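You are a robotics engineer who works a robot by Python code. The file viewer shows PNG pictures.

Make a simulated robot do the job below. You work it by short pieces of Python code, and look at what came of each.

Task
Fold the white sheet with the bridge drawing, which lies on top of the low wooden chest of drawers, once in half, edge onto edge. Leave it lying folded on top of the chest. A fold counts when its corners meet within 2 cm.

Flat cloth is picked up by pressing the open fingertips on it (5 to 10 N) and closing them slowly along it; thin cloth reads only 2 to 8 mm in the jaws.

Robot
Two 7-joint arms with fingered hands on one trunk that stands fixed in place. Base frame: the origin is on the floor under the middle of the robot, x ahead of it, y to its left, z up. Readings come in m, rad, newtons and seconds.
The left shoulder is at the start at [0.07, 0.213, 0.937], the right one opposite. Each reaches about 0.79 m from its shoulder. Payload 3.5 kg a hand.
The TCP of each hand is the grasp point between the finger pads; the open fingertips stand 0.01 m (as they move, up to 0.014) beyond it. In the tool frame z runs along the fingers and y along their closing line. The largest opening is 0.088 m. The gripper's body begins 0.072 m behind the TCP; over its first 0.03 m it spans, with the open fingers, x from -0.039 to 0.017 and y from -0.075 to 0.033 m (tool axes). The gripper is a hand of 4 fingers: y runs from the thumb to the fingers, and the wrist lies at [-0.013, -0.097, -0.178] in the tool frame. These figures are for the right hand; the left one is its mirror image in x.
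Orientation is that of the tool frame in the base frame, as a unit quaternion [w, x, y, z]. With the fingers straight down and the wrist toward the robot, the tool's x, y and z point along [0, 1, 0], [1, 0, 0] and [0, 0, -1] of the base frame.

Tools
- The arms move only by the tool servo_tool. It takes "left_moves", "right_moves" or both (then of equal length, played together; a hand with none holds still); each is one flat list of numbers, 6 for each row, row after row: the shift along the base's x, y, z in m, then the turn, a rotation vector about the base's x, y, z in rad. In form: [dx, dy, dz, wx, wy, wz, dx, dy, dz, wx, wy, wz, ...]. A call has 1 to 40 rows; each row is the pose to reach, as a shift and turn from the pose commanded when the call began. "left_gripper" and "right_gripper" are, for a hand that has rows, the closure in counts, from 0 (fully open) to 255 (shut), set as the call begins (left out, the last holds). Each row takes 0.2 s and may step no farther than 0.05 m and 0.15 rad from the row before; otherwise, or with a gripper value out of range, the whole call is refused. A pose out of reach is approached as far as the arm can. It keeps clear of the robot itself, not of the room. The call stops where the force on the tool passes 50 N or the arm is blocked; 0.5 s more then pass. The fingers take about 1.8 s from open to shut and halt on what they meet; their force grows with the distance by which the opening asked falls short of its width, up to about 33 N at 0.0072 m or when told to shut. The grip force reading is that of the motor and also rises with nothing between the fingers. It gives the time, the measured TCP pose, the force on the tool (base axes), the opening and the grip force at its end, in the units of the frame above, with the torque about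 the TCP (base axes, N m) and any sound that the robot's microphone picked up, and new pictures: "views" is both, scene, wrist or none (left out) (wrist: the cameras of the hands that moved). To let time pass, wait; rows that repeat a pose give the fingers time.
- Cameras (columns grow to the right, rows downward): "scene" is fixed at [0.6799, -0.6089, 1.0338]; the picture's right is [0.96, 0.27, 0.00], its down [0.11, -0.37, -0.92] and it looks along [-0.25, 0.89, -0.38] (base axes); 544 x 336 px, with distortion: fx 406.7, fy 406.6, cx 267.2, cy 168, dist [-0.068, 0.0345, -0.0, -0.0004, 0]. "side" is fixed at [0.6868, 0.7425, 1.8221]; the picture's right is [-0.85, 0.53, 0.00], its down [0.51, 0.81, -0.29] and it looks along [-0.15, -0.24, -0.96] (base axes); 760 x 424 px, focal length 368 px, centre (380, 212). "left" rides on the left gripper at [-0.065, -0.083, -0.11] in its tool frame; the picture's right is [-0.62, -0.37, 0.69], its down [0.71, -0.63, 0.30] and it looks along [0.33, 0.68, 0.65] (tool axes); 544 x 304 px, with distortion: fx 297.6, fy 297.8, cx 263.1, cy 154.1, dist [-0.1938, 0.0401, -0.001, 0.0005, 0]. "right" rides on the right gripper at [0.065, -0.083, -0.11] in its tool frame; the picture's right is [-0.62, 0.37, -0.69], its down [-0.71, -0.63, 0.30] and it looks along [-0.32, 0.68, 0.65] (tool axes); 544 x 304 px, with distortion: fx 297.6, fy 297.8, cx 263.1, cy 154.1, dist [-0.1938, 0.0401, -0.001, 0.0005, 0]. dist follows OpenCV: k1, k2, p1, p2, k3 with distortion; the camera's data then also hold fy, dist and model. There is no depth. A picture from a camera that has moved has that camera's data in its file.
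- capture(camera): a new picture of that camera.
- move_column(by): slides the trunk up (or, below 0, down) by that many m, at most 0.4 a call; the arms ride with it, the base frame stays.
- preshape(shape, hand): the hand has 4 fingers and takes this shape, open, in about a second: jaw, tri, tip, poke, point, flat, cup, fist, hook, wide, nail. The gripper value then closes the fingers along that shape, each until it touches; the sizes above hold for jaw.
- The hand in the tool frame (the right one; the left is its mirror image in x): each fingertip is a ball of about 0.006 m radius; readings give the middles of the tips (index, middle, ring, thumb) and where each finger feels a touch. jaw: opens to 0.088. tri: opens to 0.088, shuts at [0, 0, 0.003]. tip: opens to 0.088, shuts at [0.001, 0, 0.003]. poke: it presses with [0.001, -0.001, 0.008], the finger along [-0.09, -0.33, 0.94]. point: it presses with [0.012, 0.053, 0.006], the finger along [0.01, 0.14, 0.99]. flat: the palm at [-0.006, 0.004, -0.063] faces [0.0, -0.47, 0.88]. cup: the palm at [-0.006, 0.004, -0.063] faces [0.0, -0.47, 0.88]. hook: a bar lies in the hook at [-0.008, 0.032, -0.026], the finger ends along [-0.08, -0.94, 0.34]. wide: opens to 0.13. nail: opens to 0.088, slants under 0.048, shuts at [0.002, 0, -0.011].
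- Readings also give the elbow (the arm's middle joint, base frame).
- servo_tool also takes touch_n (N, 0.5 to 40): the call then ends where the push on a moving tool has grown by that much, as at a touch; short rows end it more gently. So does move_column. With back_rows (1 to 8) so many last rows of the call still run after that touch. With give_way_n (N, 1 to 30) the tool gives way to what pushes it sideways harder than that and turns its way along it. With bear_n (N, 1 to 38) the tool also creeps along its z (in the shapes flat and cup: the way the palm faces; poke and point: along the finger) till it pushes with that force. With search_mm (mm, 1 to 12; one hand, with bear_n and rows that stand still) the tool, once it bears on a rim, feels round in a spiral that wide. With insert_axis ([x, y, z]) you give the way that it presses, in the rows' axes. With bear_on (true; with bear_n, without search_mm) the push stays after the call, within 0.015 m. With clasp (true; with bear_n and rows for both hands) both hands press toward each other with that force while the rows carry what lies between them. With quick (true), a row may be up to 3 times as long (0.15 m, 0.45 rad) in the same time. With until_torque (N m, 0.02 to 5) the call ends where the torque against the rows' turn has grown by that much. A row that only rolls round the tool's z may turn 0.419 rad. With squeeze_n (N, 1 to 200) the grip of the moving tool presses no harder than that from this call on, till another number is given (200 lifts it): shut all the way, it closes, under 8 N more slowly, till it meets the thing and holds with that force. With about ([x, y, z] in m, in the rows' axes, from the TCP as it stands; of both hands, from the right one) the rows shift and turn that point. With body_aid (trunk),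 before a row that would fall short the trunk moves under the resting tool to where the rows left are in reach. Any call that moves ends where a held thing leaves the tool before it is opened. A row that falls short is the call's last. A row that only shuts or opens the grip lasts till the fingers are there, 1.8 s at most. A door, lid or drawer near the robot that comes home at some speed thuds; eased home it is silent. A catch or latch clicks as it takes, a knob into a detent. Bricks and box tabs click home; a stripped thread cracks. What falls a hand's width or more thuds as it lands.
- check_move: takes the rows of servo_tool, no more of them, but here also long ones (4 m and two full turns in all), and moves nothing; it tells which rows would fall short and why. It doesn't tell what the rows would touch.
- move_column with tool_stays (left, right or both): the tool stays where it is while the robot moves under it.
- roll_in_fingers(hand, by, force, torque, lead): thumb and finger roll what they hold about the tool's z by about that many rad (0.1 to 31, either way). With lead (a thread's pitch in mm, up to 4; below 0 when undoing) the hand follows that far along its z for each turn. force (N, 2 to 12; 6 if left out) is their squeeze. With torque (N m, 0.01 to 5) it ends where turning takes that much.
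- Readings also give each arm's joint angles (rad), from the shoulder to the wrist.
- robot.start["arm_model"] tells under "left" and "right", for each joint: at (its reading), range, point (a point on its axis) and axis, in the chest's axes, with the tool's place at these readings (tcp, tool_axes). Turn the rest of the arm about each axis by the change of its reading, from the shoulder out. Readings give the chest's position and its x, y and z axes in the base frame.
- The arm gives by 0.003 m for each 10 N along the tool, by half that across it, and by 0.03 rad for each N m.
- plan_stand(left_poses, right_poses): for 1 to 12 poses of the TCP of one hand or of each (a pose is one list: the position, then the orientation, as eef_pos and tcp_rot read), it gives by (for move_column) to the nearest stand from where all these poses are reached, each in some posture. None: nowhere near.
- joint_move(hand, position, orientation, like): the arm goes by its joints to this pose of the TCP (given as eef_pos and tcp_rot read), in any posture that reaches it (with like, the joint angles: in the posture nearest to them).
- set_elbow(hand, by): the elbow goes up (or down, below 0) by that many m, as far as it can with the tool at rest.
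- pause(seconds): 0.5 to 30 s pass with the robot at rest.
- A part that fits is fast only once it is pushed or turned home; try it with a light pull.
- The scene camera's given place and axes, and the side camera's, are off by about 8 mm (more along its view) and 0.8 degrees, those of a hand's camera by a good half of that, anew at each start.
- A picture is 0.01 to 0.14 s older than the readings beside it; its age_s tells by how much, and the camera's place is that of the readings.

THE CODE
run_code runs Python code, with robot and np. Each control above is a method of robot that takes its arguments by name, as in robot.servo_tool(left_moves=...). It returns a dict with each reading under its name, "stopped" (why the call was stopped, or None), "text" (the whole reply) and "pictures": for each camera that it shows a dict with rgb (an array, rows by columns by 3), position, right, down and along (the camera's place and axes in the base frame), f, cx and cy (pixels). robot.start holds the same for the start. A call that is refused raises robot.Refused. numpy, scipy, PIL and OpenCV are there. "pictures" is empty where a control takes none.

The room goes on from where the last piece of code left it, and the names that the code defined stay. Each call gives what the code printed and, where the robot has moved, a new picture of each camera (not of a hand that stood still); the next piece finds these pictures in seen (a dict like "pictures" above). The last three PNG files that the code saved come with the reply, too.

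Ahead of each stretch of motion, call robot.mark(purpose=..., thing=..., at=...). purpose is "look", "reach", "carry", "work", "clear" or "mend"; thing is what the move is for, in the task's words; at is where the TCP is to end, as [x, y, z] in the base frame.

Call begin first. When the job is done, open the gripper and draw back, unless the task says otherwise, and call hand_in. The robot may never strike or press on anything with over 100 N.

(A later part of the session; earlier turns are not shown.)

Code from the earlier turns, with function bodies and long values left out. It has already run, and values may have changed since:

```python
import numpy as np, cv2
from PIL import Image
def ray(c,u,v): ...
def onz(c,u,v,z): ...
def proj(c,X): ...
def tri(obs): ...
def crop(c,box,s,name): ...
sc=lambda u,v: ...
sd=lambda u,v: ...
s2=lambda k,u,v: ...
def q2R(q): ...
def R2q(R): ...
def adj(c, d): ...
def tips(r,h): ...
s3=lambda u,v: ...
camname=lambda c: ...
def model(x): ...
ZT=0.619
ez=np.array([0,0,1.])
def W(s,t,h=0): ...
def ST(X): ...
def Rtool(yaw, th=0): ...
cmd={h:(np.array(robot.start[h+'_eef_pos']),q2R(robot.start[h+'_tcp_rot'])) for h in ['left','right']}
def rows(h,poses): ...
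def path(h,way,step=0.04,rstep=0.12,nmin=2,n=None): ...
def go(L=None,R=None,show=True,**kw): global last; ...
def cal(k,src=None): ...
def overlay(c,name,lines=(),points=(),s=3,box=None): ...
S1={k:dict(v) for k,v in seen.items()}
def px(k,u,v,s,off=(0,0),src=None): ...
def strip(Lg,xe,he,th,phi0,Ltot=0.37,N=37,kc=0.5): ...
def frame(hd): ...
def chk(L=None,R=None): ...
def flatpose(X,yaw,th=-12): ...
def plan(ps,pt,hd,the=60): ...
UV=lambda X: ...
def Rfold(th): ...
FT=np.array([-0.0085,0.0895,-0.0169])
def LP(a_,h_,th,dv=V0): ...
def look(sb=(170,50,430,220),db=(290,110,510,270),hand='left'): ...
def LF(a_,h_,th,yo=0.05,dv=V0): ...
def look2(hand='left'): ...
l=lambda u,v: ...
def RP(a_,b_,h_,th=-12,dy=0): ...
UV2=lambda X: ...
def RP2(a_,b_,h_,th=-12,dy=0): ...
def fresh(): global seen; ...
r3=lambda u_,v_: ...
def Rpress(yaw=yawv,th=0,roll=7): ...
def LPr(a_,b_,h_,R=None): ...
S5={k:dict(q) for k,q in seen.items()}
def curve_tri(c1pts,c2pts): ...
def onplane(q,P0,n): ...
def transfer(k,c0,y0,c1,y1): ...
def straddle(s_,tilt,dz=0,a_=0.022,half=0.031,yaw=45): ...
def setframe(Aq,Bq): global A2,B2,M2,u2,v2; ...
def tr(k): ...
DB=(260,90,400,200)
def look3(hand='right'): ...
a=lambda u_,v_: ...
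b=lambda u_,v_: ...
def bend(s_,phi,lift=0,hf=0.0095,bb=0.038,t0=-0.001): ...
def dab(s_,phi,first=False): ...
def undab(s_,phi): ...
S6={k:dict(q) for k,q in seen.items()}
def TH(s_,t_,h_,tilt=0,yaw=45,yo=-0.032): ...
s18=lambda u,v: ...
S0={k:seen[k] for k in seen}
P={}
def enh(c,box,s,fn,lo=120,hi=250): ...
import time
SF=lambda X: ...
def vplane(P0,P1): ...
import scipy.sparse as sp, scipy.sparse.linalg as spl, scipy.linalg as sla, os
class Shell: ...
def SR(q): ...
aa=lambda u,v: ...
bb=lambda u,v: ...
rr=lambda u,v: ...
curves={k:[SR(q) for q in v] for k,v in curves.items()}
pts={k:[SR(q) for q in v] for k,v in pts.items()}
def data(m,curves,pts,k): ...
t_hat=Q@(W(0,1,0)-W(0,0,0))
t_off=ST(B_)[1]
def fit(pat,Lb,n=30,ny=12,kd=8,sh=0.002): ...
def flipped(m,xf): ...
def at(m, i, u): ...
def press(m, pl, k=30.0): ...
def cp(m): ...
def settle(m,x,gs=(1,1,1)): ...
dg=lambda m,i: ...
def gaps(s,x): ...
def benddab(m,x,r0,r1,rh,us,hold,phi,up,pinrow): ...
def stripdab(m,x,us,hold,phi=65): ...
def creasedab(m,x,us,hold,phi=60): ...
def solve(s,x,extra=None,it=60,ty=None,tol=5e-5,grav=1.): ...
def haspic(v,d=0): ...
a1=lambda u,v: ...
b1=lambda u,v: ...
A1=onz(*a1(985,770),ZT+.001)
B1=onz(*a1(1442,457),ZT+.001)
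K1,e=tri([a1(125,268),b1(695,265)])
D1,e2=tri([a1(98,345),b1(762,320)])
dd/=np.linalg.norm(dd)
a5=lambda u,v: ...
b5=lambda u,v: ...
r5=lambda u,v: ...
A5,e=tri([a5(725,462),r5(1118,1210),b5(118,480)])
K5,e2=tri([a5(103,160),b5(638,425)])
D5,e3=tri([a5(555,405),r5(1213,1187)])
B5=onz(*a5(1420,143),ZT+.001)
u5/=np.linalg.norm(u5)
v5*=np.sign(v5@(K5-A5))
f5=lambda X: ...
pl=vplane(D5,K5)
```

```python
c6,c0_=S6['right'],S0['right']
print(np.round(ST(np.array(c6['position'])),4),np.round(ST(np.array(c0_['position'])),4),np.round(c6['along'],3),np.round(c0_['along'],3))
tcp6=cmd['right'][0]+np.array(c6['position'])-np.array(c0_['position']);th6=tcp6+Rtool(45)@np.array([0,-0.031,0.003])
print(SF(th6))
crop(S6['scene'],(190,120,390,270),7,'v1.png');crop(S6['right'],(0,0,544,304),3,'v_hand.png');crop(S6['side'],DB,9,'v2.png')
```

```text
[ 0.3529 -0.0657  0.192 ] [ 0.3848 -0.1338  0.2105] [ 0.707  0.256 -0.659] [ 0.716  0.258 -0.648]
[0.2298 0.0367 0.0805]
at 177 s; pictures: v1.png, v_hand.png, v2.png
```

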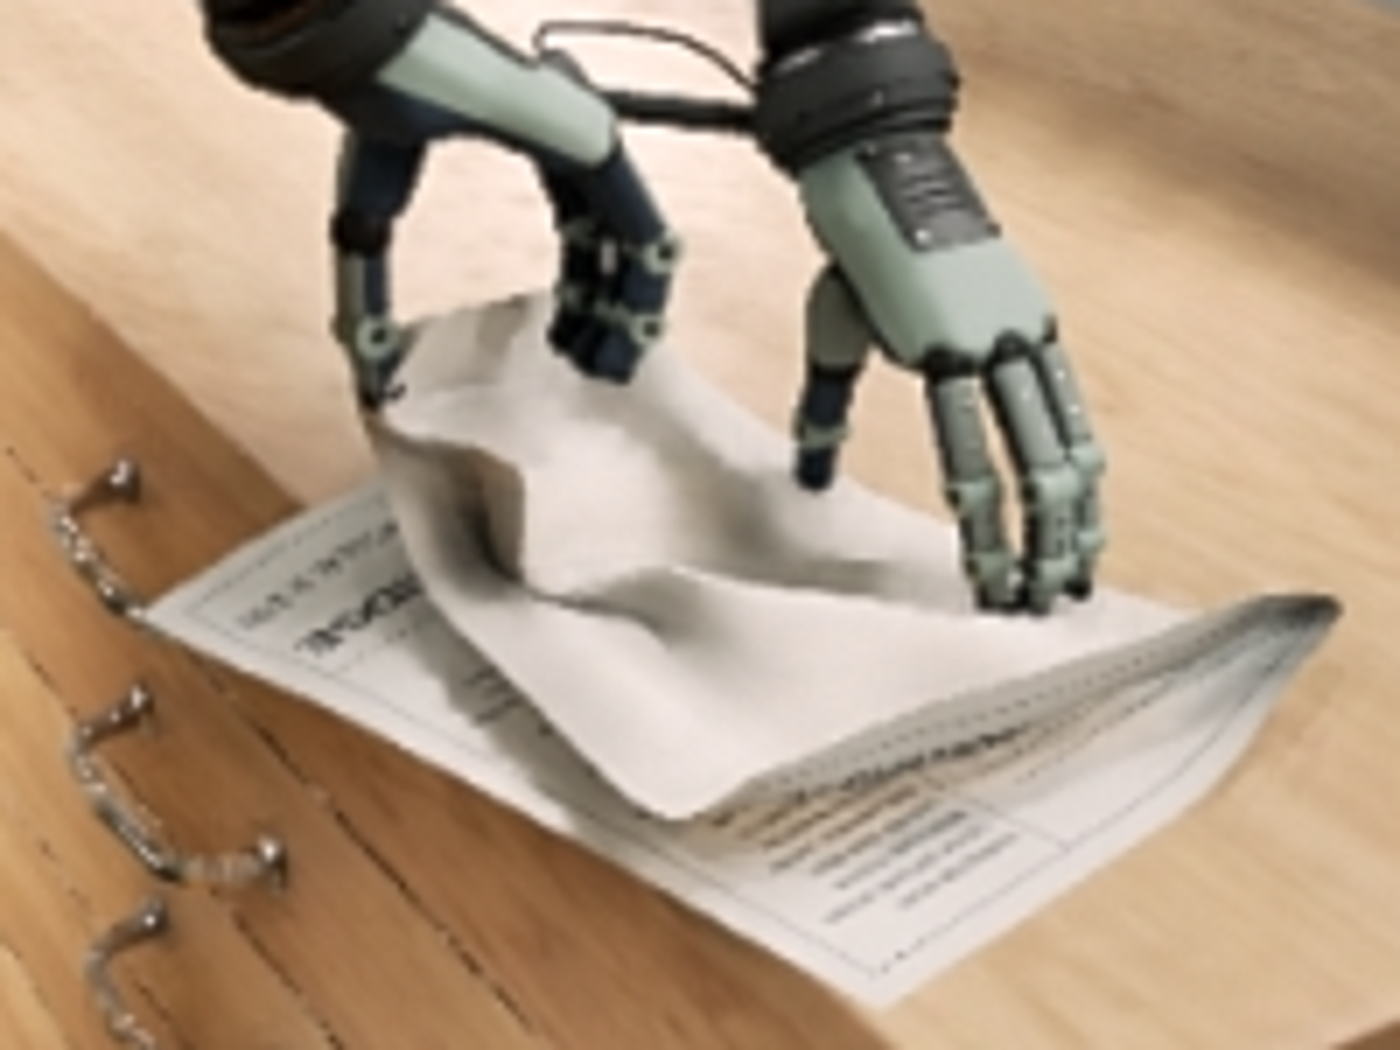

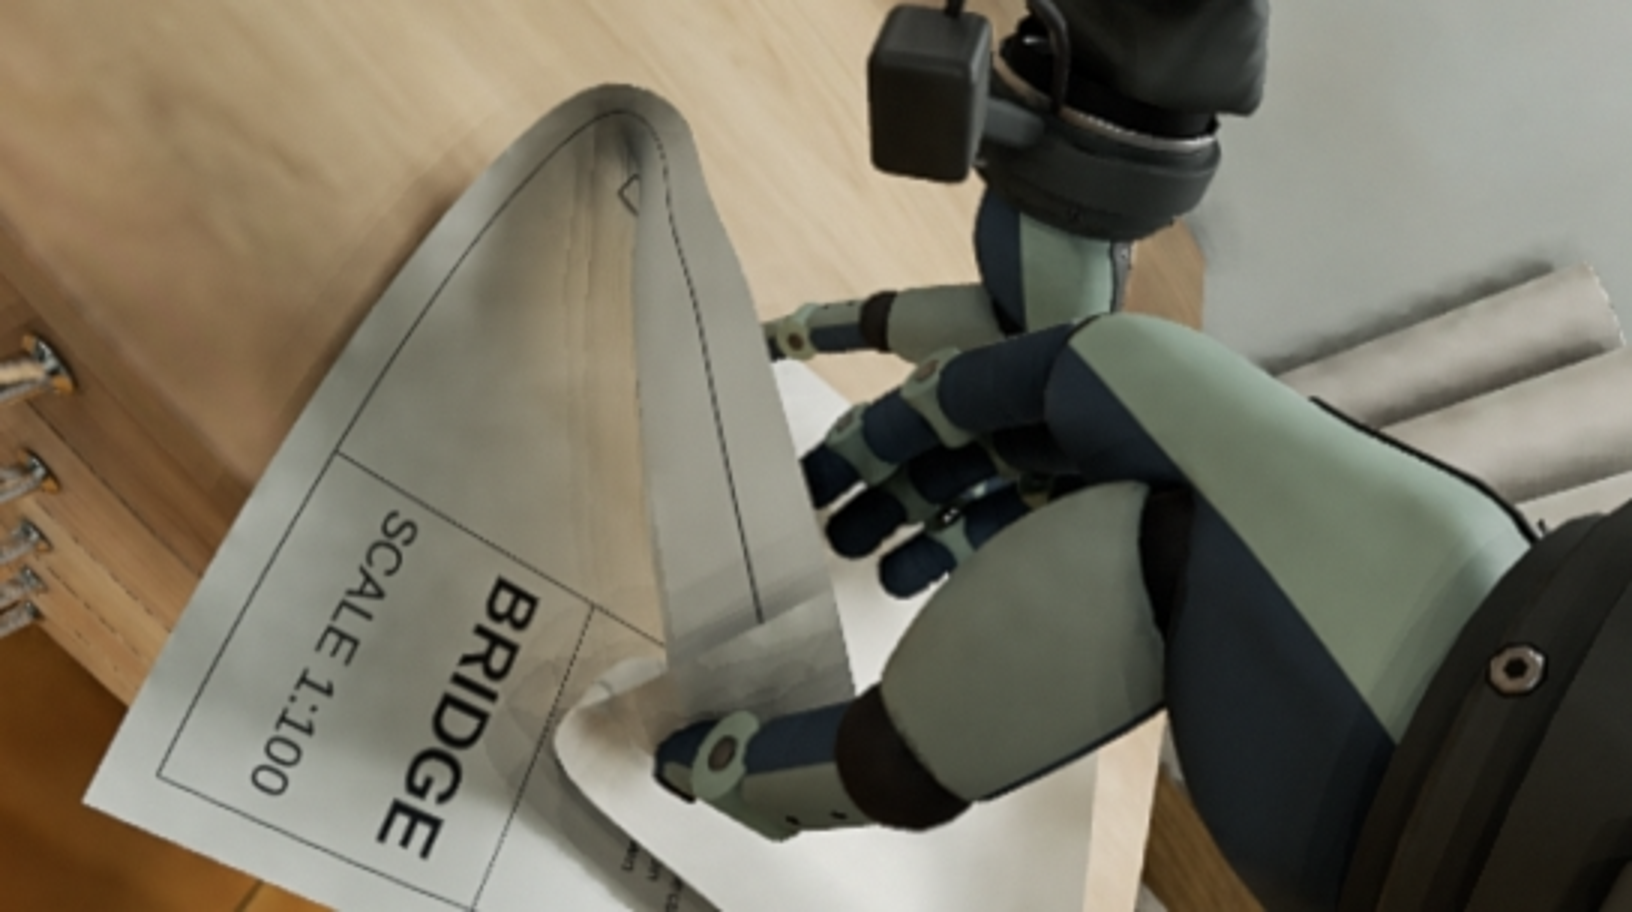

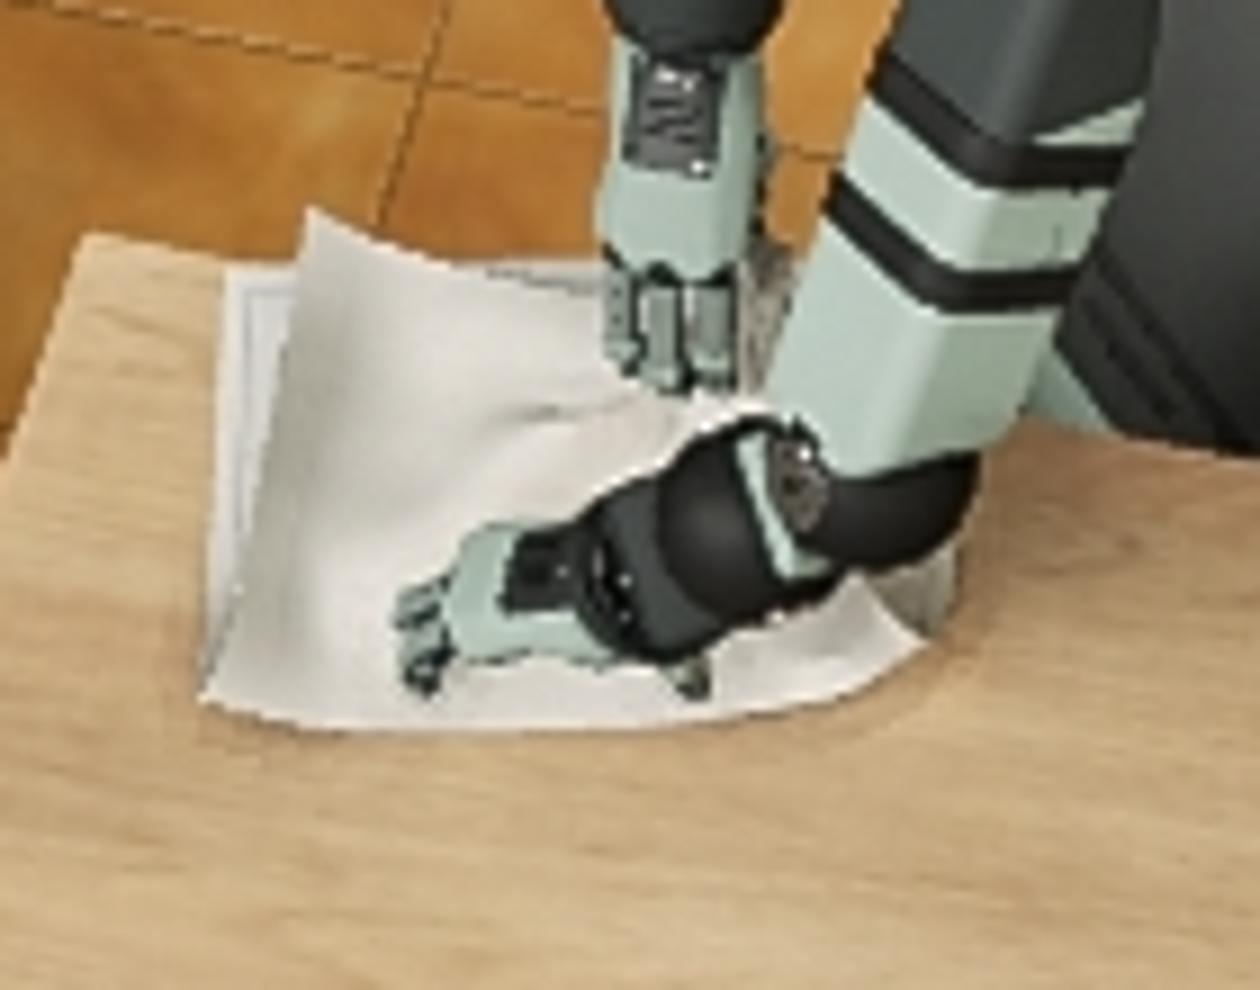

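```python
def fit(pat,Lb,cr=125,r7=(45,25),n=30,kd=6,sh=0.003,ty=0.8):
    m=Shell(pat,Lb=Lb,ty=3.);m.table=lambda x:x@t_hat+t_off>-0.008;m.ks=2000.;m.kc=200.
    m.t0[m.row(8)]=np.radians(cr);q=m.row(7);m.t0[q]=np.radians(np.interp(m.hu[q],[0,.3],r7));m.t0[m.row(14)]=-0.5
    pr=m.t0.copy()
    x=m.prof([0]*7+[40,125,5,5,0,0,0,-5,-5]);x=m.solve(x,it=20,grav=0.3)
    for k in (0.03,.2,1): xd=x=m.solve(x,data(m,curves,pts,k*kd),it=20,ty=0.8,grav=0.3)
    free=(m.hl>=6.1)
    f=data(m,curves,pts,kd);xf=xd
    for it in range(n):
        xf=m.solve(xd if it%5==0 else xf,it=10 if it%5==0 else 5);xd=m.solve(xd,f,it=4)
        d=m.ang(xd)-m.ang(xf);m.t0[free]+=1.5*d[free]
        e=m.t0-pr;m.t0=np.clip(pr+np.sign(e)*np.maximum(np.abs(e)-sh*(1-it/n),0),-1.2,2.4)
    xf=m.solve(xd,it=40);M,t,_,_=f(xd)[0];M2,t2,_,_=f(xf)[0]
    print(pat,Lb,cr,'rms',np.round(np.std(M@xd.ravel()-t)*1e3,2),np.round(np.std(M2@xf.ravel()-t2)*1e3,2),'L1',np.round(np.abs(m.t0-pr).sum(),1),m.gaps(xf))
    m.ty=ty;return m,xf
t=time.time();G={}
for pat,cr in (('alt',125),('u1',110),('u2',110)):
    G[pat]=m,xf=fit(pat,0.1,cr)
    print(np.round(xf[m.id[7:],2]*1e3).astype(int))
    print(np.array([dg(m,i) for i in range(7,16)]),time.time()-t)
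```

```text
alt 0.1 125 rms 1.19 1.69 L1 50.2 C-B [ 19.8 -12.4  35.7] 42.7  D-A [12.2 27.3 68.1] 74.4
[[ 1  1  2  3  5  6 12 15 15 15 10  5]
 [25 24 23 22 21 20 19 16 11  2  2  3]
 [27 22 22 27 27 29 28 28 23 17 19 25]
 [26 21 21 25 29 31 33 35 36 34 34 24]
 [26 20 20 23 27 31 33 36 37 37 32 28]
 [23 20 19 21 25 28 32 35 35 32 29 38]
 [25 21 19 20 23 26 29 33 31 30 35 42]
 [26 22 20 21 22 24 26 28 30 37 44 52]
 [32 28 33 39 39 37 37 36 45 55 63 71]
 [37 40 48 54 57 55 53 53 52 55 62 65]]
[[ 57  40  38  16  14 -23 -25 -42 -44 -52 -54]
 [ 95  95  90  90  89  89 116 117 133 133  84]
 [ -7 -20 -20  -9  -9  -7  -7 -20 -20 -17 -17]
 [-12 -12 -10 -10  -5  -5  -1  -1  10  10 -28]
 [  6  -7  -7  -6  -6  -3  -3   4   4  -5  -5]
 [ -9  -9  -3  -3  -2  -1   0   0 -10 -10  13]
 [ -2  -5  -5  -5  -5   0   0  -3  -3  -8  -8]
 [-16 -16 -39 -39 -36 -36 -32 -32 -29 -29 -27]
 [  5   1   1   0   0 -13 -13  17  17  57  57]] 8.10793423652649
u1 0.1 110 rms 1.14 2.94 L1 56.4 C-B [ 20.4 -11.4  40. ] 46.3  D-A [12.6 27.5 71.5] 77.6
[[ 1  2  2  3  5  7 13 16 16 15 12  9]
 [24 24 23 22 21 20 18 15 10  3  3  5]
 [27 23 24 27 29 29 29 27 22 17 22 22]
 [26 23 22 27 31 33 35 36 36 31 34 26]
 [28 23 22 25 30 34 37 40 43 44 44 31]
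 [25 23 22 24 28 32 36 39 41 44 46 45]
 [27 24 23 24 26 30 34 36 36 39 42 45]
 [29 25 25 26 27 28 31 33 35 41 48 56]
 [36 34 38 44 45 42 41 42 45 58 68 77]
 [41 45 53 59 62 60 58 57 57 62 67 69]]
[[ 53  42  32  19   3 -23 -45 -62 -67 -68 -60]
 [ 89  91  85  83  84  88 101 110 117 126 120]
 [ -4 -15 -14 -10 -10 -11 -16 -30 -37 -22   1]
 [-14 -11 -11 -11 -10  -9 -10 -13  -9   3   9]
 [  1  -3  -4  -6  -7  -6  -4  -1   3   7 -23]
 [-15  -7  -4  -3  -3  -3  -3  -4  -5  -3  -5]
 [ -2  -4  -5  -3  -1   0  -2 -10 -20 -30 -45]
 [-18 -28 -39 -38 -30 -28 -30 -34 -43 -49 -49]
 [ -5  -7   0   2   0  -7 -11  -4  17  49  80]] 16.21348285675049
u2 0.1 110 rms 1.21 1.66 L1 52.6 C-B [ 20.4 -12.8  29.1] 37.8  D-A [12.5 27.1 68.6] 74.8
[[ 1  2  3  4  6  7  9 12 17 16 12  6]
 [25 24 24 23 22 21 20 18 12  4  4  4]
 [26 27 29 30 31 32 32 30 22 23 25 27]
 [24 27 29 31 33 35 37 39 38 37 35 25]
 [23 25 26 27 30 34 37 39 39 37 34 30]
 [20 21 22 24 27 30 33 35 36 32 29 39]
 [20 20 20 21 23 26 29 32 33 30 34 42]
 [20 18 17 19 21 22 25 27 30 35 45 55]
 [25 24 31 35 37 36 36 36 39 51 61 71]
 [30 34 43 49 53 51 50 49 50 54 61 64]]
[[ 51  44  34  21   5  -8 -17 -25 -42 -69 -68]
 [ 88  93  95  96  97  99 105 130 138 109  84]
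 [-11 -12  -8  -2   1   1  -1  -8  -4  -2  12]
 [-20 -13  -9  -5  -2   1   6  21  22  13  -5]
 [-13 -12 -10  -7  -3   1   5   6   2   3  11]
 [-18 -13 -10  -8  -5  -1   1   2  -2  -4  12]
 [-10  -6  -6  -9  -9  -6  -2   3   5   0 -18]
 [-17 -21 -35 -45 -51 -45 -38 -31 -15 -11  -8]
 [  6   9  10   4  -5 -11 -11  -4  14  39  48]] 23.830414533615112
at 177 s; pictures: none, as the robot has not moved
```

```python
def data(m,curves,pts,k):
    I=m.id;ln={'CD':[I[16]],'Cs':[I[8:,0]],'Bs':[I[:9,0]],'cr':[I[7],I[8],I[9],I[10]],'Ds':[I[8:,-1]],'As':[I[:9,-1]],'AB':[I[0]]}
    def f(x):
        ix=[];G=[];t=[]
        for n,rs in curves.items():
            for o,d in rs:
                best=None
                for v in ln[n]:
                    p=x[v[:-1]];e=x[v[1:]]-p
                    pp=(p-o)-np.outer((p-o)@d,d);ep=e-np.outer(e@d,d)
                    w=np.clip(-np.sum(pp*ep,1)/np.sum(ep*ep,1),0,1);rv=pp+w[:,None]*ep;i=np.argmin(np.sum(rv*rv,1))
                    nn=np.cross(d,e[i]) if (0<w[i]<1 or n=='cr') else rv[i];nn=nn/np.linalg.norm(nn)
                    sc=rv[i]@nn*np.sign(nn[1])
                    if best is None or sc>best[0]:best=(sc,[v[i],v[i+1]],[(1-w[i])*nn,w[i]*nn],nn@o)
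                ix.append(best[1]);G.append(best[2]);t.append(best[3])
        for (i,j),rs in pts.items():
            for o,d in rs:
                for nn in sla.null_space(d[None]).T:ix.append([I[i,j]]*2);G.append([nn,0*nn]);t.append(nn@o)
        return [(m.mat(np.array(ix),np.array(G)),np.array(t),k,False)]
    return f
pts.pop((8,-1),None)
t=time.time();G={}
for pat,cr in (('alt',120),('u1',110),('u2',125)):
    G[pat]=m,xf=fit(pat,0.1,cr,sh=0.004)
    print(np.round(xf[m.id[6:],2]*1e3).astype(int))
    print(np.array([dg(m,i) for i in range(7,16)]),time.time()-t)
```

```text
alt 0.1 120 rms 1.21 1.32 L1 48.7 C-B [ 19.5 -12.9  32.8] 40.3  D-A [12.  26.  70.5] 76.1
[[ 3  1  1  1  1  1  2  4  7 11  8  1]
 [ 1  2  2  3  5  6 11 14 14 14 10  5]
 [25 24 23 22 22 20 19 16 13  3  1  1]
 [27 24 22 26 26 28 27 27 21 16 18 22]
 [25 22 20 24 28 30 32 33 34 32 32 25]
 [25 21 19 21 25 29 32 35 36 36 32 29]
 [22 20 18 20 23 27 30 33 34 31 28 39]
 [23 20 18 18 21 24 27 31 30 29 34 42]
 [23 20 18 19 20 22 24 27 29 36 43 51]
 [30 25 31 37 37 35 35 35 44 54 62 71]
 [34 37 45 51 55 53 51 51 51 54 60 64]]
[[ 57  38  37  16  15 -21 -23 -38 -40 -51 -53]
 [ 93  93  96  96  96  96 121 121 138 138 105]
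 [ -8 -22 -22 -10 -10 -11 -11 -39 -39 -16 -16]
 [-14 -14 -11 -11  -7  -7  -5  -5   6   5 -17]
 [  5  -7  -7  -5  -5  -1  -1   7   7  -2  -2]
 [ -9  -9  -4  -4  -1  -1   0   0  -8  -8  16]
 [ -2  -4  -4  -5  -5   0   0  -4  -4  -8  -8]
 [-16 -16 -39 -39 -35 -35 -32 -32 -29 -29 -30]
 [  5   1   1   0   0 -13 -13  17  17  59  59]] 14.73914098739624
u1 0.1 110 rms 1.13 1.55 L1 56.7 C-B [ 20.3 -12.1  32. ] 39.7  D-A [12.5 25.7 65.5] 71.5
[[ 4  1  1  1  1  1  3  6  8  5  3  1]
 [ 1  2  3  4  5  7 12 15 16 14 11  8]
 [25 24 23 22 21 20 19 17 11  3  2  2]
 [27 22 22 26 28 28 28 22 18 15 19 19]
 [25 21 20 25 30 32 34 34 30 28 32 27]
 [25 20 19 23 28 32 36 40 41 42 41 28]
 [21 19 18 20 25 30 34 37 39 41 43 42]
 [23 19 18 19 22 26 30 32 32 35 38 42]
 [23 20 19 20 21 23 25 28 30 36 43 51]
 [29 28 32 38 38 36 35 36 39 52 62 71]
 [33 37 45 52 55 53 51 50 50 56 61 63]]
[[ 54  41  32  20   5 -16 -36 -52 -67 -67 -59]
 [ 88  93  88  86  90  98 118 127 129 133 128]
 [ -4 -17 -18 -13 -13 -18 -31 -50 -51 -35 -11]
 [-13  -9  -8 -11  -9  -8 -13 -17 -18  -5  13]
 [  2  -2  -3  -5  -5  -3   0   5  11  12 -24]
 [-17  -8  -3  -2  -2  -2  -3  -3  -5  -3  -7]
 [ -2  -4  -5  -3  -1   0  -1 -10 -22 -30 -43]
 [-20 -28 -40 -38 -29 -28 -29 -36 -44 -47 -46]
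 [ -5  -8   0   2   0  -8 -11  -3  17  50  81]] 31.120155572891235
u2 0.1 125 rms 1.27 1.97 L1 55.7 C-B [ 19.6 -13.8  26.7] 35.9  D-A [11.  25.7 68.5] 74.0
[[ 3  1  1  1  1  1  2  5 10 12  6  1]
 [ 1  2  3  4  5  7  9 12 16 14 10  4]
 [25 25 24 23 22 21 20 18 12  4  2  1]
 [26 22 20 24 27 28 29 27 19 17 17 23]
 [24 20 18 22 26 30 33 35 34 33 33 26]
 [24 18 16 19 24 29 34 37 38 37 34 31]
 [19 16 15 17 21 25 30 34 35 32 31 38]
 [20 16 14 16 18 22 26 30 32 31 35 43]
 [19 16 14 16 18 20 23 26 29 34 43 52]
 [25 20 28 33 36 35 35 36 39 51 61 71]
 [28 31 41 47 52 51 50 49 51 55 61 64]]
[[ 51  45  39  25   8  -4 -10 -15 -31 -62 -57]
 [ 84 102 113 110 108 110 117 136 135 132 108]
 [-24 -25 -14  -3   0   0  -6 -16 -24 -21  -4]
 [-24 -18 -14  -7  -1   0  -1  13  16  14  -6]
 [ -3 -12 -13  -8   0   6  14  19  17   5   7]
 [-17 -12 -12 -13  -9  -3   0   2  -1  -3   6]
 [ -6  -6  -8 -10 -12  -9  -3   2   3   1  -7]
 [-17 -15 -32 -44 -52 -46 -39 -30 -20 -23 -25]
 [  5   9   6   6  -6 -13 -13  -2  19  49  65]] 46.78644514083862
at 177 s; pictures: none, as the robot has not moved
```

```python
KK=1000.
def holdpins(m,x,H):
    ix=[];G_=[];t=[]
    for i,u in H:
        for ii in (i,16-i):
            v,w=at(m,ii,u)
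            for q in (0,1):ix.append(v);G_.append(w[:,None]*np.eye(3)[q]);t.append(w@x[v,q])
    return (m.mat(np.array(ix),np.array(G_)),np.array(t),20.,False)
def bend_(m,x,rh,hold,r0,rp,us,phi,up,wipe=None,top=1):
    H=[(rh,u,(0,0,-1),-0.003) for u in hold]
    pv=[m.id[3,0],m.id[3,-1]] if up<0 else [m.id[12,0],m.id[12,-1]]
    pn=m.pin(pv,x[pv],ax=(0,1),k=2.)
    for h in (0.03,0.02,0.01,0.003):x=m.solve(x,lambda x:[pn,press(m,[(i,u,n,-h) for i,u,n,_ in H],KK)],it=8);m.yield_(x)
    pn=holdpins(m,x,[(rh,u) for u in hold])
    v,w=at(m,r0,np.mean(hold));E0=w@x[v];E0[2]=0.002
    sg=np.sign(np.mean(x[m.id[int(rp)],1]-x[m.id[r0],1]))
    seq=[(f,us) for f in np.linspace(-20,phi,6)]+[(phi,[u+d for u in us]) for d in (wipe or [])]
    for f,uq in seq:
        f=np.radians(f);n=np.array([0,-sg*np.sin(f),up*np.cos(f)])
        x=m.solve(x,lambda x:[pn,press(m,H,KK),press(m,[(rp,min(max(u,0),.297),n,n@E0) for u in uq],KK)],it=12);m.yield_(x)
    return x
def stripdab(m,x,u0,hold,phi=55,wipe=None,rp=15.3,r0=14):
    m=cp(m);vi=np.arange(m.N)//m.ny;m.table=lambda x:(vi>=16-r0)&(vi<=r0)
    x=bend_(m,x,r0-0.45,hold,r0,rp,[u0-.018,u0,u0+.018],phi,-1,wipe)
    m.table=lambda x:np.ones(len(x),bool);return m,x
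def creasedab(m,x,u0,hold,phi=50,wipe=None):
    m=cp(m);x=bend_(m,x,6.5,hold,7,8,[u0-.018,u0,u0+.018],phi,1,wipe);return m,x
def flat0(m,xf):
    m=cp(m);m.table=lambda x:np.ones(len(x),bool);return m,settle(m,xf,(1,))
t=time.time()
for pat in ('alt','u2'):
    m,xf=flat0(*G[pat]);print(pat,m.gaps(xf))
    m2,x2=flipped(m,xf);print(' flipped only',m2.gaps(x2),x2[:,2].max().round(3))
    m1=m;x1=xf
    for u0,hold in ((0.06,[0.012,0.112]),(0.15,[0.1,0.2]),(0.235,[0.185,0.285])):
        m1,xb=stripdab(m1,x1,u0,hold,55,wipe=[-0.02,-0.04,0,0.02,0.04]);x1=settle(m1,x1,(1,1))
        print(' r14',dg(m1,14),'r2',dg(m1,2),'\n  unflipped',m1.gaps(x1),x1[:,2].max().round(3))
        m2,x2=flipped(m1,x1);print('  flipped',m2.gaps(x2),x2[:,2].max().round(3),round(time.time()-t))
```

```text
alt C-B [ 19.4 -13.1  30. ] 38.1  D-A [11.8 25.6 59.7] 66.0
 flipped only C-B [ 17.3 -17.7 -28.4] 37.7  D-A [ 16.7  11.7 -53.8] 57.5 0.07
 r14 [ -6  -6 -19 -19 -30 -30 -32 -32 -29 -29 -30] r2 [0 0 0 0 0 0 0 0 0 0 0] 
  unflipped C-B [ 18.9 -13.9  26.4] 35.3  D-A [12.6 24.2 53.5] 60.1 0.064
  flipped C-B [ 17.3 -17.9 -30. ] 39.0  D-A [ 17.   11.6 -54. ] 57.7 0.07 10
 r14 [ -6  -6 -15 -15 -18 -18 -12 -12 -29 -29 -30] r2 [0 0 0 0 0 0 0 0 0 0 0] 
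  unflipped C-B [ 18.9 -14.   24.7] 34.1  D-A [13.2 22.6 46.5] 53.4 0.059
  flipped C-B [ 17.5 -17.6 -26.6] 36.4  D-A [ 17.3  12.4 -50.5] 54.8 0.067 18
 r14 [ -6  -6 -15 -15 -18 -18  -6  -6 -21 -21  -9] r2 [ 0  0  0  0  0  0  0  0  0  0 -1] 
  unflipped C-B [ 19.  -14.1  23.5] 33.3  D-A [13.5 21.5 42.7] 49.7 0.058
  flipped C-B [ 17.5 -17.5 -25.2] 35.4  D-A [ 17.3  12.6 -48.1] 52.7 0.066 26
u2 C-B [ 19.2 -13.9  22.1] 32.4  D-A [10.8 24.2 58.2] 63.9
 flipped only C-B [ 13.9 -19.2  -4. ] 24.1  D-A [ 11.1  10.5 -14.9] 21.4 0.045
 r14 [ -9  -2 -10 -13 -26 -42 -39 -30 -20 -23 -25] r2 [0 0 0 0 0 0 0 0 0 0 0] 
  unflipped C-B [ 18.6 -14.4  13.7] 27.2  D-A [11.8 22.4 50.2] 56.2 0.061
  flipped C-B [ 13.2 -19.2  -2.2] 23.4  D-A [ 11.4  10.4 -13.1] 20.3 0.044 42
 r14 [ -9  -2 -10 -11 -15 -14  -7 -11 -19 -23 -25] r2 [0 0 0 0 0 0 0 0 0 0 0] 
  unflipped C-B [ 18.3 -14.2   9.6] 25.0  D-A [12.3 21.1 43.8] 50.1 0.057
  flipped C-B [ 15.9 -17.   -5.3] 23.8  D-A [ 16.4  16.3 -38.9] 45.2 0.056 52
 r14 [ -9  -2 -10 -11 -15 -14  -7 -11  -9  -6 -10] r2 [0 0 0 0 0 0 0 0 0 0 0] 
  unflipped C-B [ 18.2 -14.1   9.6] 24.9  D-A [12.2 20.6 42.4] 48.7 0.057
  flipped C-B [ 15.9 -17.   -4.1] 23.6  D-A [ 16.4  16.7 -36.9] 43.7 0.055 62
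at 177 s; pictures: none, as the robot has not moved
```

```python
print(FT)
def FP(s_,t_,h_,yaw=45,th=-28):
    R=Rtool(yaw,th);return (W(s_,t_,h_)-R@FT,R)
def camat(p,R,hand='right'):
    c=dict(cal(hand,S0));p0,R0=cmd[hand];Rr=R@R0.T
    c['position']=p+Rr@(np.array(c['position'])-p0)
    for k in('right','down','along'):c[k]=Rr@np.array(c[k])
    return c
for s_,t_,h_,yw in((0.12,-0.06,0.045,45),(0.12,-0.06,0.045,60),(0.2,-0.08,0.06,45),(0.2,-0.08,0.06,60)):
    p,R=FP(s_,t_,h_,yw);c=camat(p,R)
    print(s_,yw,'cam',np.round(ST(c['position']),3),{k:np.round(proj(c,v)[0]).tolist() for k,v in P.items()},'tip',np.round(proj(c,p+R@FT)[0]))
    print('   ',chk(R=[(p,R)]))
```

```text
[-0.0085  0.0895 -0.0169]
0.12 45 cam [ 0.198 -0.26   0.042] {'D': [117.0, -218.0], 'peak': [146.0, -195.0], 'A': [49.0, -96.0], 'K': [138.0, -84.0], 'C': [336.0, 141.0], 'B': [315.0, 167.0], 'K2': [288.0, 79.0]} tip [334. 115.]
    every row is in reach
0.12 60 cam [ 0.144 -0.274  0.042] {'D': [169.0, -129.0], 'peak': [188.0, -121.0], 'A': [102.0, -63.0], 'K': [181.0, -39.0], 'C': [347.0, 157.0], 'B': [327.0, 187.0], 'K2': [313.0, 114.0]} tip [334. 115.]
    every row is in reach
0.2 45 cam [ 0.278 -0.28   0.057] {'D': [195.0, -71.0], 'peak': [211.0, -73.0], 'A': [128.0, 16.0], 'K': [174.0, -25.0], 'C': [359.0, 195.0], 'B': [339.0, 213.0], 'K2': [308.0, 120.0]} tip [334. 115.]
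    every row is in reach
0.2 60 cam [ 0.224 -0.294  0.057] {'D': [216.0, -44.0], 'peak': [232.0, -43.0], 'A': [153.0, 24.0], 'K': [210.0, 12.0], 'C': [375.0, 223.0], 'B': [355.0, 244.0], 'K2': [334.0, 157.0]} tip [334. 115.]
    every row is in reach
at 177 s; pictures: scene, side
```

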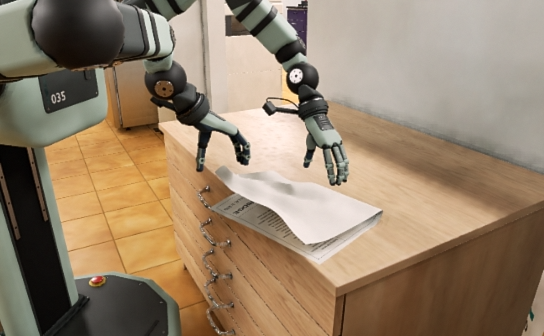

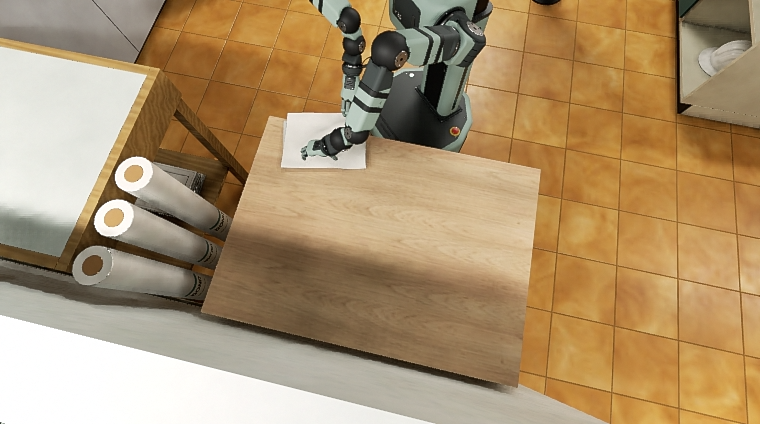

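```python
mask=np.array([(288,68),(310,62),(335,90),(370,105),(400,160),(470,195),(544,190),(544,304),(400,304),(388,235),(365,215),(330,170),(322,135)],np.float32)
pp=[P[k] for k in('A','B','C','D','K','K2')]+[(P['C']+P['D'])/2,(P['A']+P['B'])/2]
best=[]
for s_ in (0.2,0.25,0.3,0.35):
  for t_ in (-0.09,-0.13):
    for h_ in (0.03,0.06,0.09,0.12):
      for yw in (45,60,75):
        for th in (-28,-36,-44):
            p,R=FP(s_,t_,h_,yw,th);c=camat(p,R);uv=proj(c,np.array(pp));ch=ST(c['position'])[2]
            if not 0.012<ch<0.05:continue
            mg=min(min(u,544-u,v,304-v,-cv2.pointPolygonTest(mask,(float(u),float(v)),True)) for u,v in uv)
            best.append((round(mg),s_,t_,h_,yw,th,round(ch,3)))
best.sort(reverse=True);print(best[:14])
```

```text
[(29, 0.3, -0.13, 0.09, 45, -44, np.float64(0.032)), (27, 0.25, -0.13, 0.09, 45, -44, np.float64(0.032)), (18, 0.25, -0.09, 0.09, 45, -44, np.float64(0.032)), (17, 0.25, -0.13, 0.09, 60, -44, np.float64(0.032)), (16, 0.35, -0.13, 0.09, 45, -44, np.float64(0.032)), (16, 0.3, -0.09, 0.09, 45, -44, np.float64(0.032)), (16, 0.2, -0.13, 0.09, 60, -44, np.float64(0.032)), (11, 0.2, -0.13, 0.09, 75, -44, np.float64(0.032)), (6, 0.2, -0.13, 0.06, 75, -36, np.float64(0.029)), (1, 0.25, -0.09, 0.09, 60, -44, np.float64(0.032)), (-1, 0.35, -0.09, 0.09, 45, -44, np.float64(0.032)), (-1, 0.25, -0.13, 0.06, 60, -36, np.float64(0.029)), (-1, 0.2, -0.09, 0.09, 75, -44, np.float64(0.032)), (-1, 0.2, -0.09, 0.06, 75, -36, np.float64(0.029))]
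at 177 s; pictures: none, as the robot has not moved
```

```python
p,R=FP(0.25,-0.12,0.09,45,-44);p0,R0=cmd['right']
via=(W(0.29,-0.13,0.075),Rtool(45,-22))
pth=path('right',[via,(p,R)],step=0.03,rstep=0.1);print(chk(R=pth))
robot.mark(purpose='reach',thing='white sheet with the bridge drawing',at=[float(x) for x in p])
r=go(R=pth,show=False,right_gripper=0);print(r['stopped'],r['right_ft_force'])
r=robot.preshape(shape='flat',hand='right');print(np.round(ST(tips(r,'right')),4))
fresh();S7={k:seen[k] for k in seen};crop(seen['right'],(0,0,544,304),3,'v_hand.png')
```

```text
right hand would fall short: row 6 (row 6: joint 4 at its end (1 is at the shoulder); short by 0.017 m and 0.087 rad; another posture of the arm reaches the last pose; with body_aid the robot looks for a place from which the rows 
None [-0.3, 0.6, 0.5]
[[ 0.2995 -0.0603  0.1191]
 [ 0.2808 -0.0516  0.1154]
 [ 0.263  -0.0607  0.1151]
 [ 0.3318 -0.1004  0.1227]]
at 180 s; pictures: scene, right, side, v_hand.png
```

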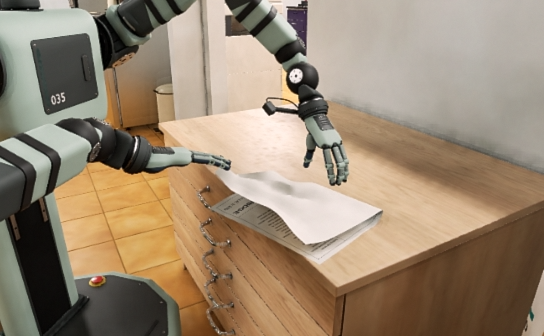

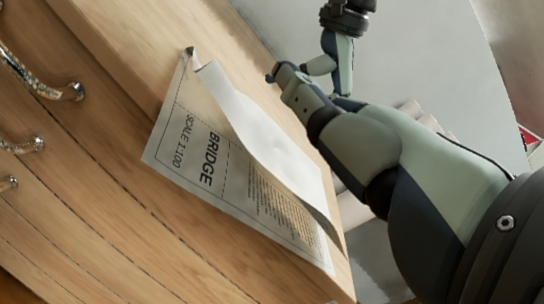

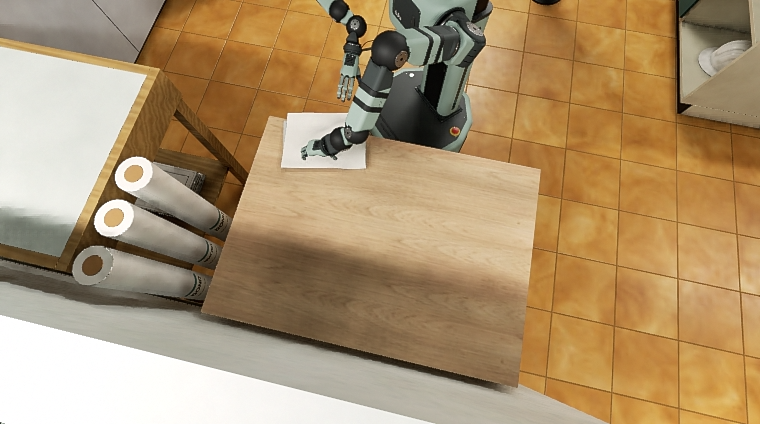

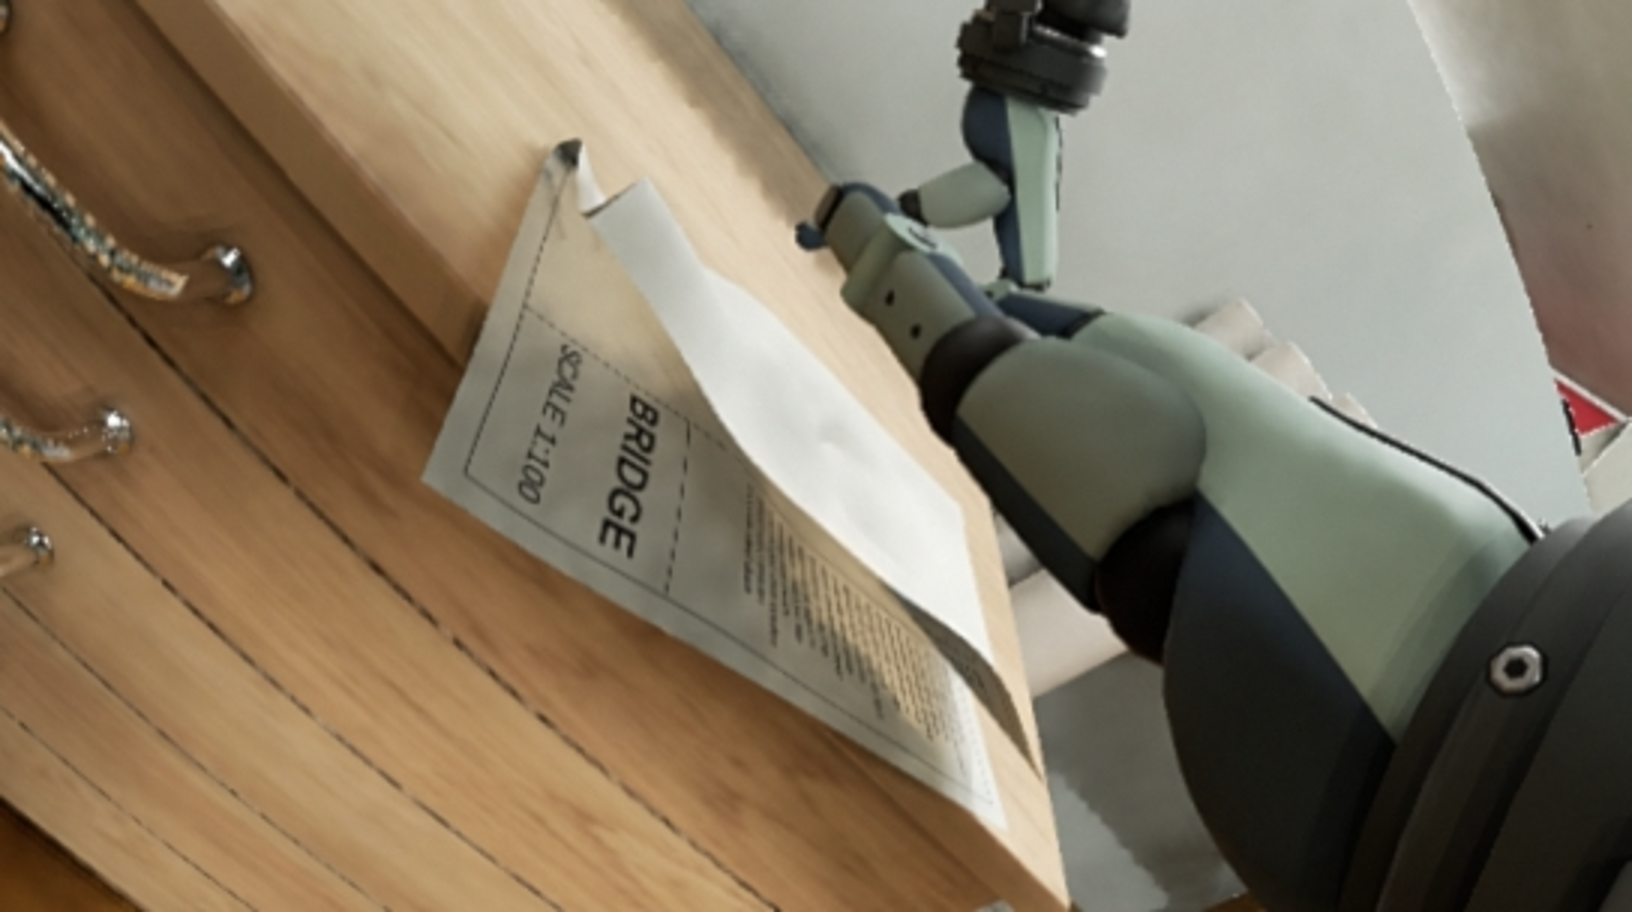

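```python
print(np.round(ST(np.array(S7['right']['position'])),3),np.round(ST(cmd['right'][0]),3),np.round(cmd['right'][1],2))
im=Image.fromarray(S7['right']['rgb']).crop((110,20,390,300)).resize((1680,1680),Image.BICUBIC).rotate(48,Image.BICUBIC).crop((0,520,1680,1200))
A_im=np.clip((np.asarray(im).astype(float)-50)/190,0,1)*255;Image.fromarray(A_im.astype('uint8')).save('v1.png')
crop(S7['right'],(160,35,260,135),13,'v2.png')
```

```text
[ 0.354 -0.244  0.144] [ 0.29  -0.126  0.074] [[-0.71  0.66  0.27]
 [ 0.71  0.65  0.27]
 [ 0.    0.38 -0.93]]
at 180 s; pictures: v1.png, v2.png
```

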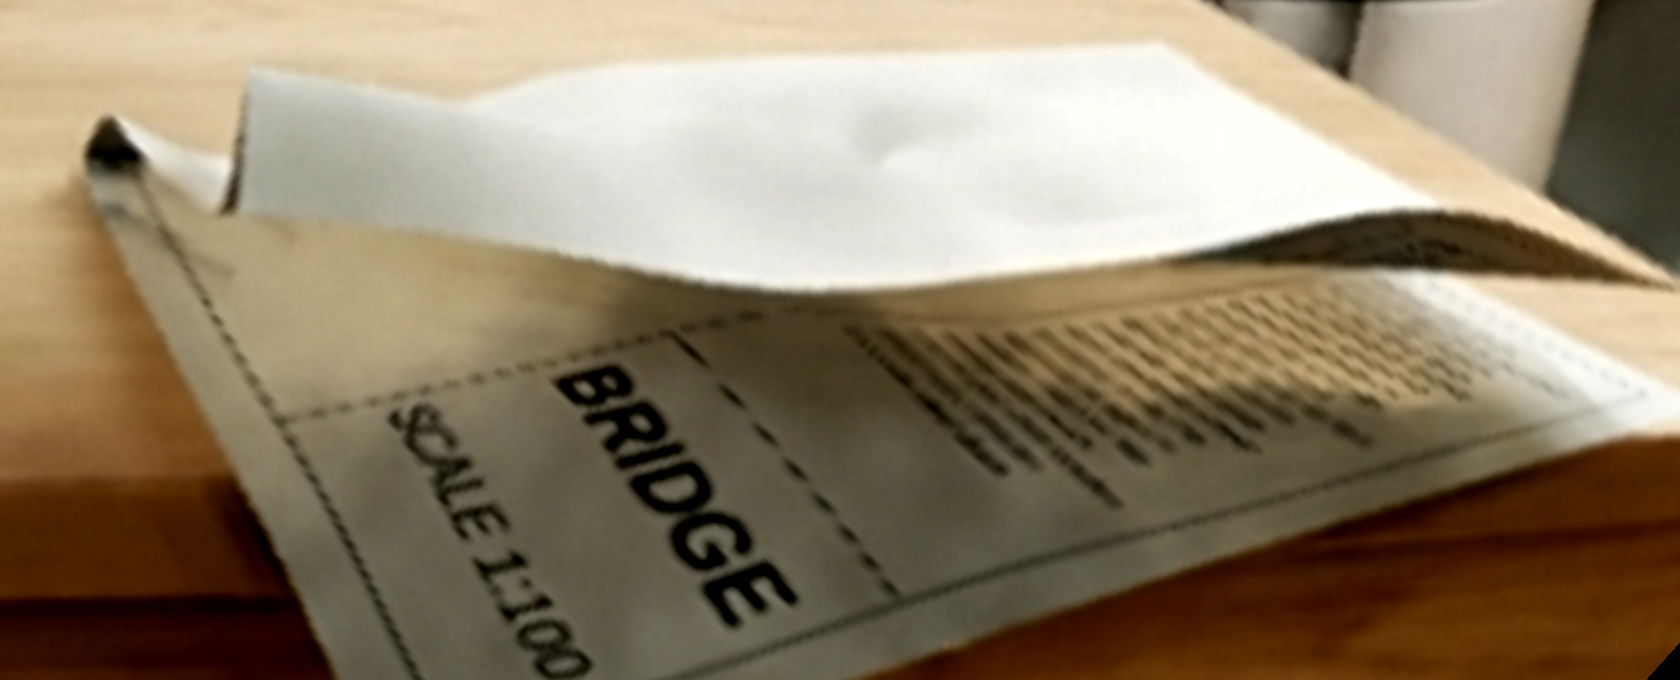

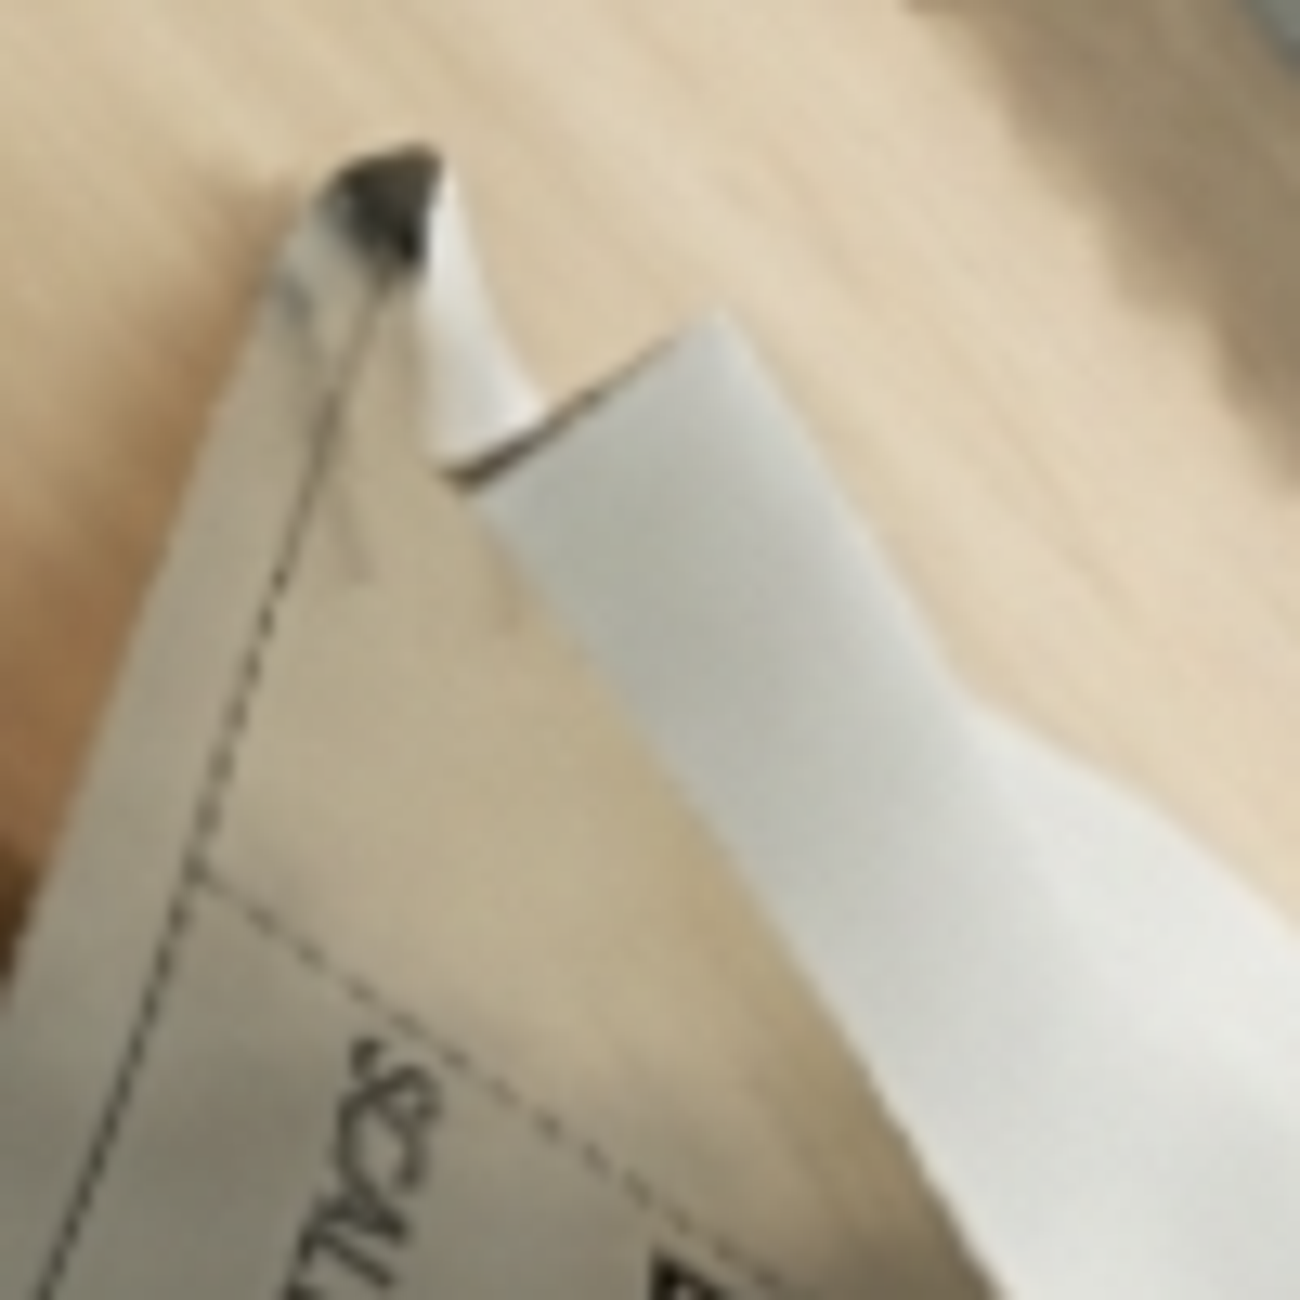

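```python
r7_=lambda u,v:px('right',u,v,3,(0,0),S7);z7=lambda u,v:px('right',u,v,13,(160,35),S7);z0=lambda u,v:px('right',u,v,5,(110,30),S0)
for n,o in dict(K=[z7(430,148),z0(558,100)],K3=[z7(430,148),z0(558,100),aa(590,288)],D=[z7(478,492),z0(327,668),aa(176,292)],pk=[z7(720,308),z0(472,522),aa(238,248)],v14=[z7(435,468),z0(405,518)],C=[r7_(1043,782),aa(808,802)],K2=[r7_(958,508),aa(1350,566)],A=[r7_(422,481),aa(148,550)]).items():
    X,e=tri(o);print(n,SF(X),e)
for h in (0,0.01,0.02):print(h,SF(onz(*bb(955,708),ZT+h)),SF(onz(*bb(780,712),ZT+h)),SF(onz(*bb(600,703),ZT+h)))
enh(S0['side'],(330,140,380,180),24,'v1.png',120,250)
enh(S0['right'],(180,40,260,150),12,'v2.png',30,250)
```

```text
K [0.2986 0.1932 0.0182] [np.float64(0.0015), np.float64(0.0015)]
K3 [0.2984 0.1939 0.0177] [np.float64(0.0015), np.float64(0.0015), np.float64(0.0003)]
D [0.3101 0.0262 0.0628] [np.float64(0.0006), np.float64(0.0005), np.float64(0.0006)]
pk [0.3042 0.0469 0.0735] [np.float64(0.0005), np.float64(0.0005), np.float64(0.0003)]
v14 [0.3038 0.0612 0.0477] [np.float64(0.0009), np.float64(0.0009)]
C [0.0314 0.0006 0.0281] [np.float64(0.0036), np.float64(0.0036)]
K2 [0.0035 0.1977 0.0227] [np.float64(0.0001), np.float64(0.0001)]
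A [ 0.2968  0.0005 -0.0109] [np.float64(0.0002), np.float64(0.0002)]
0 [0.2967 0.2057 0.    ] [0.228  0.2041 0.    ] [0.1573 0.1968 0.    ]
0.01 [0.297  0.2101 0.01  ] [0.2289 0.2084 0.01  ] [0.1588 0.2012 0.01  ]
0.02 [0.2973 0.2144 0.02  ] [0.2297 0.2128 0.02  ] [0.1602 0.2056 0.02  ]
at 180 s; pictures: v1.png, v2.png
```

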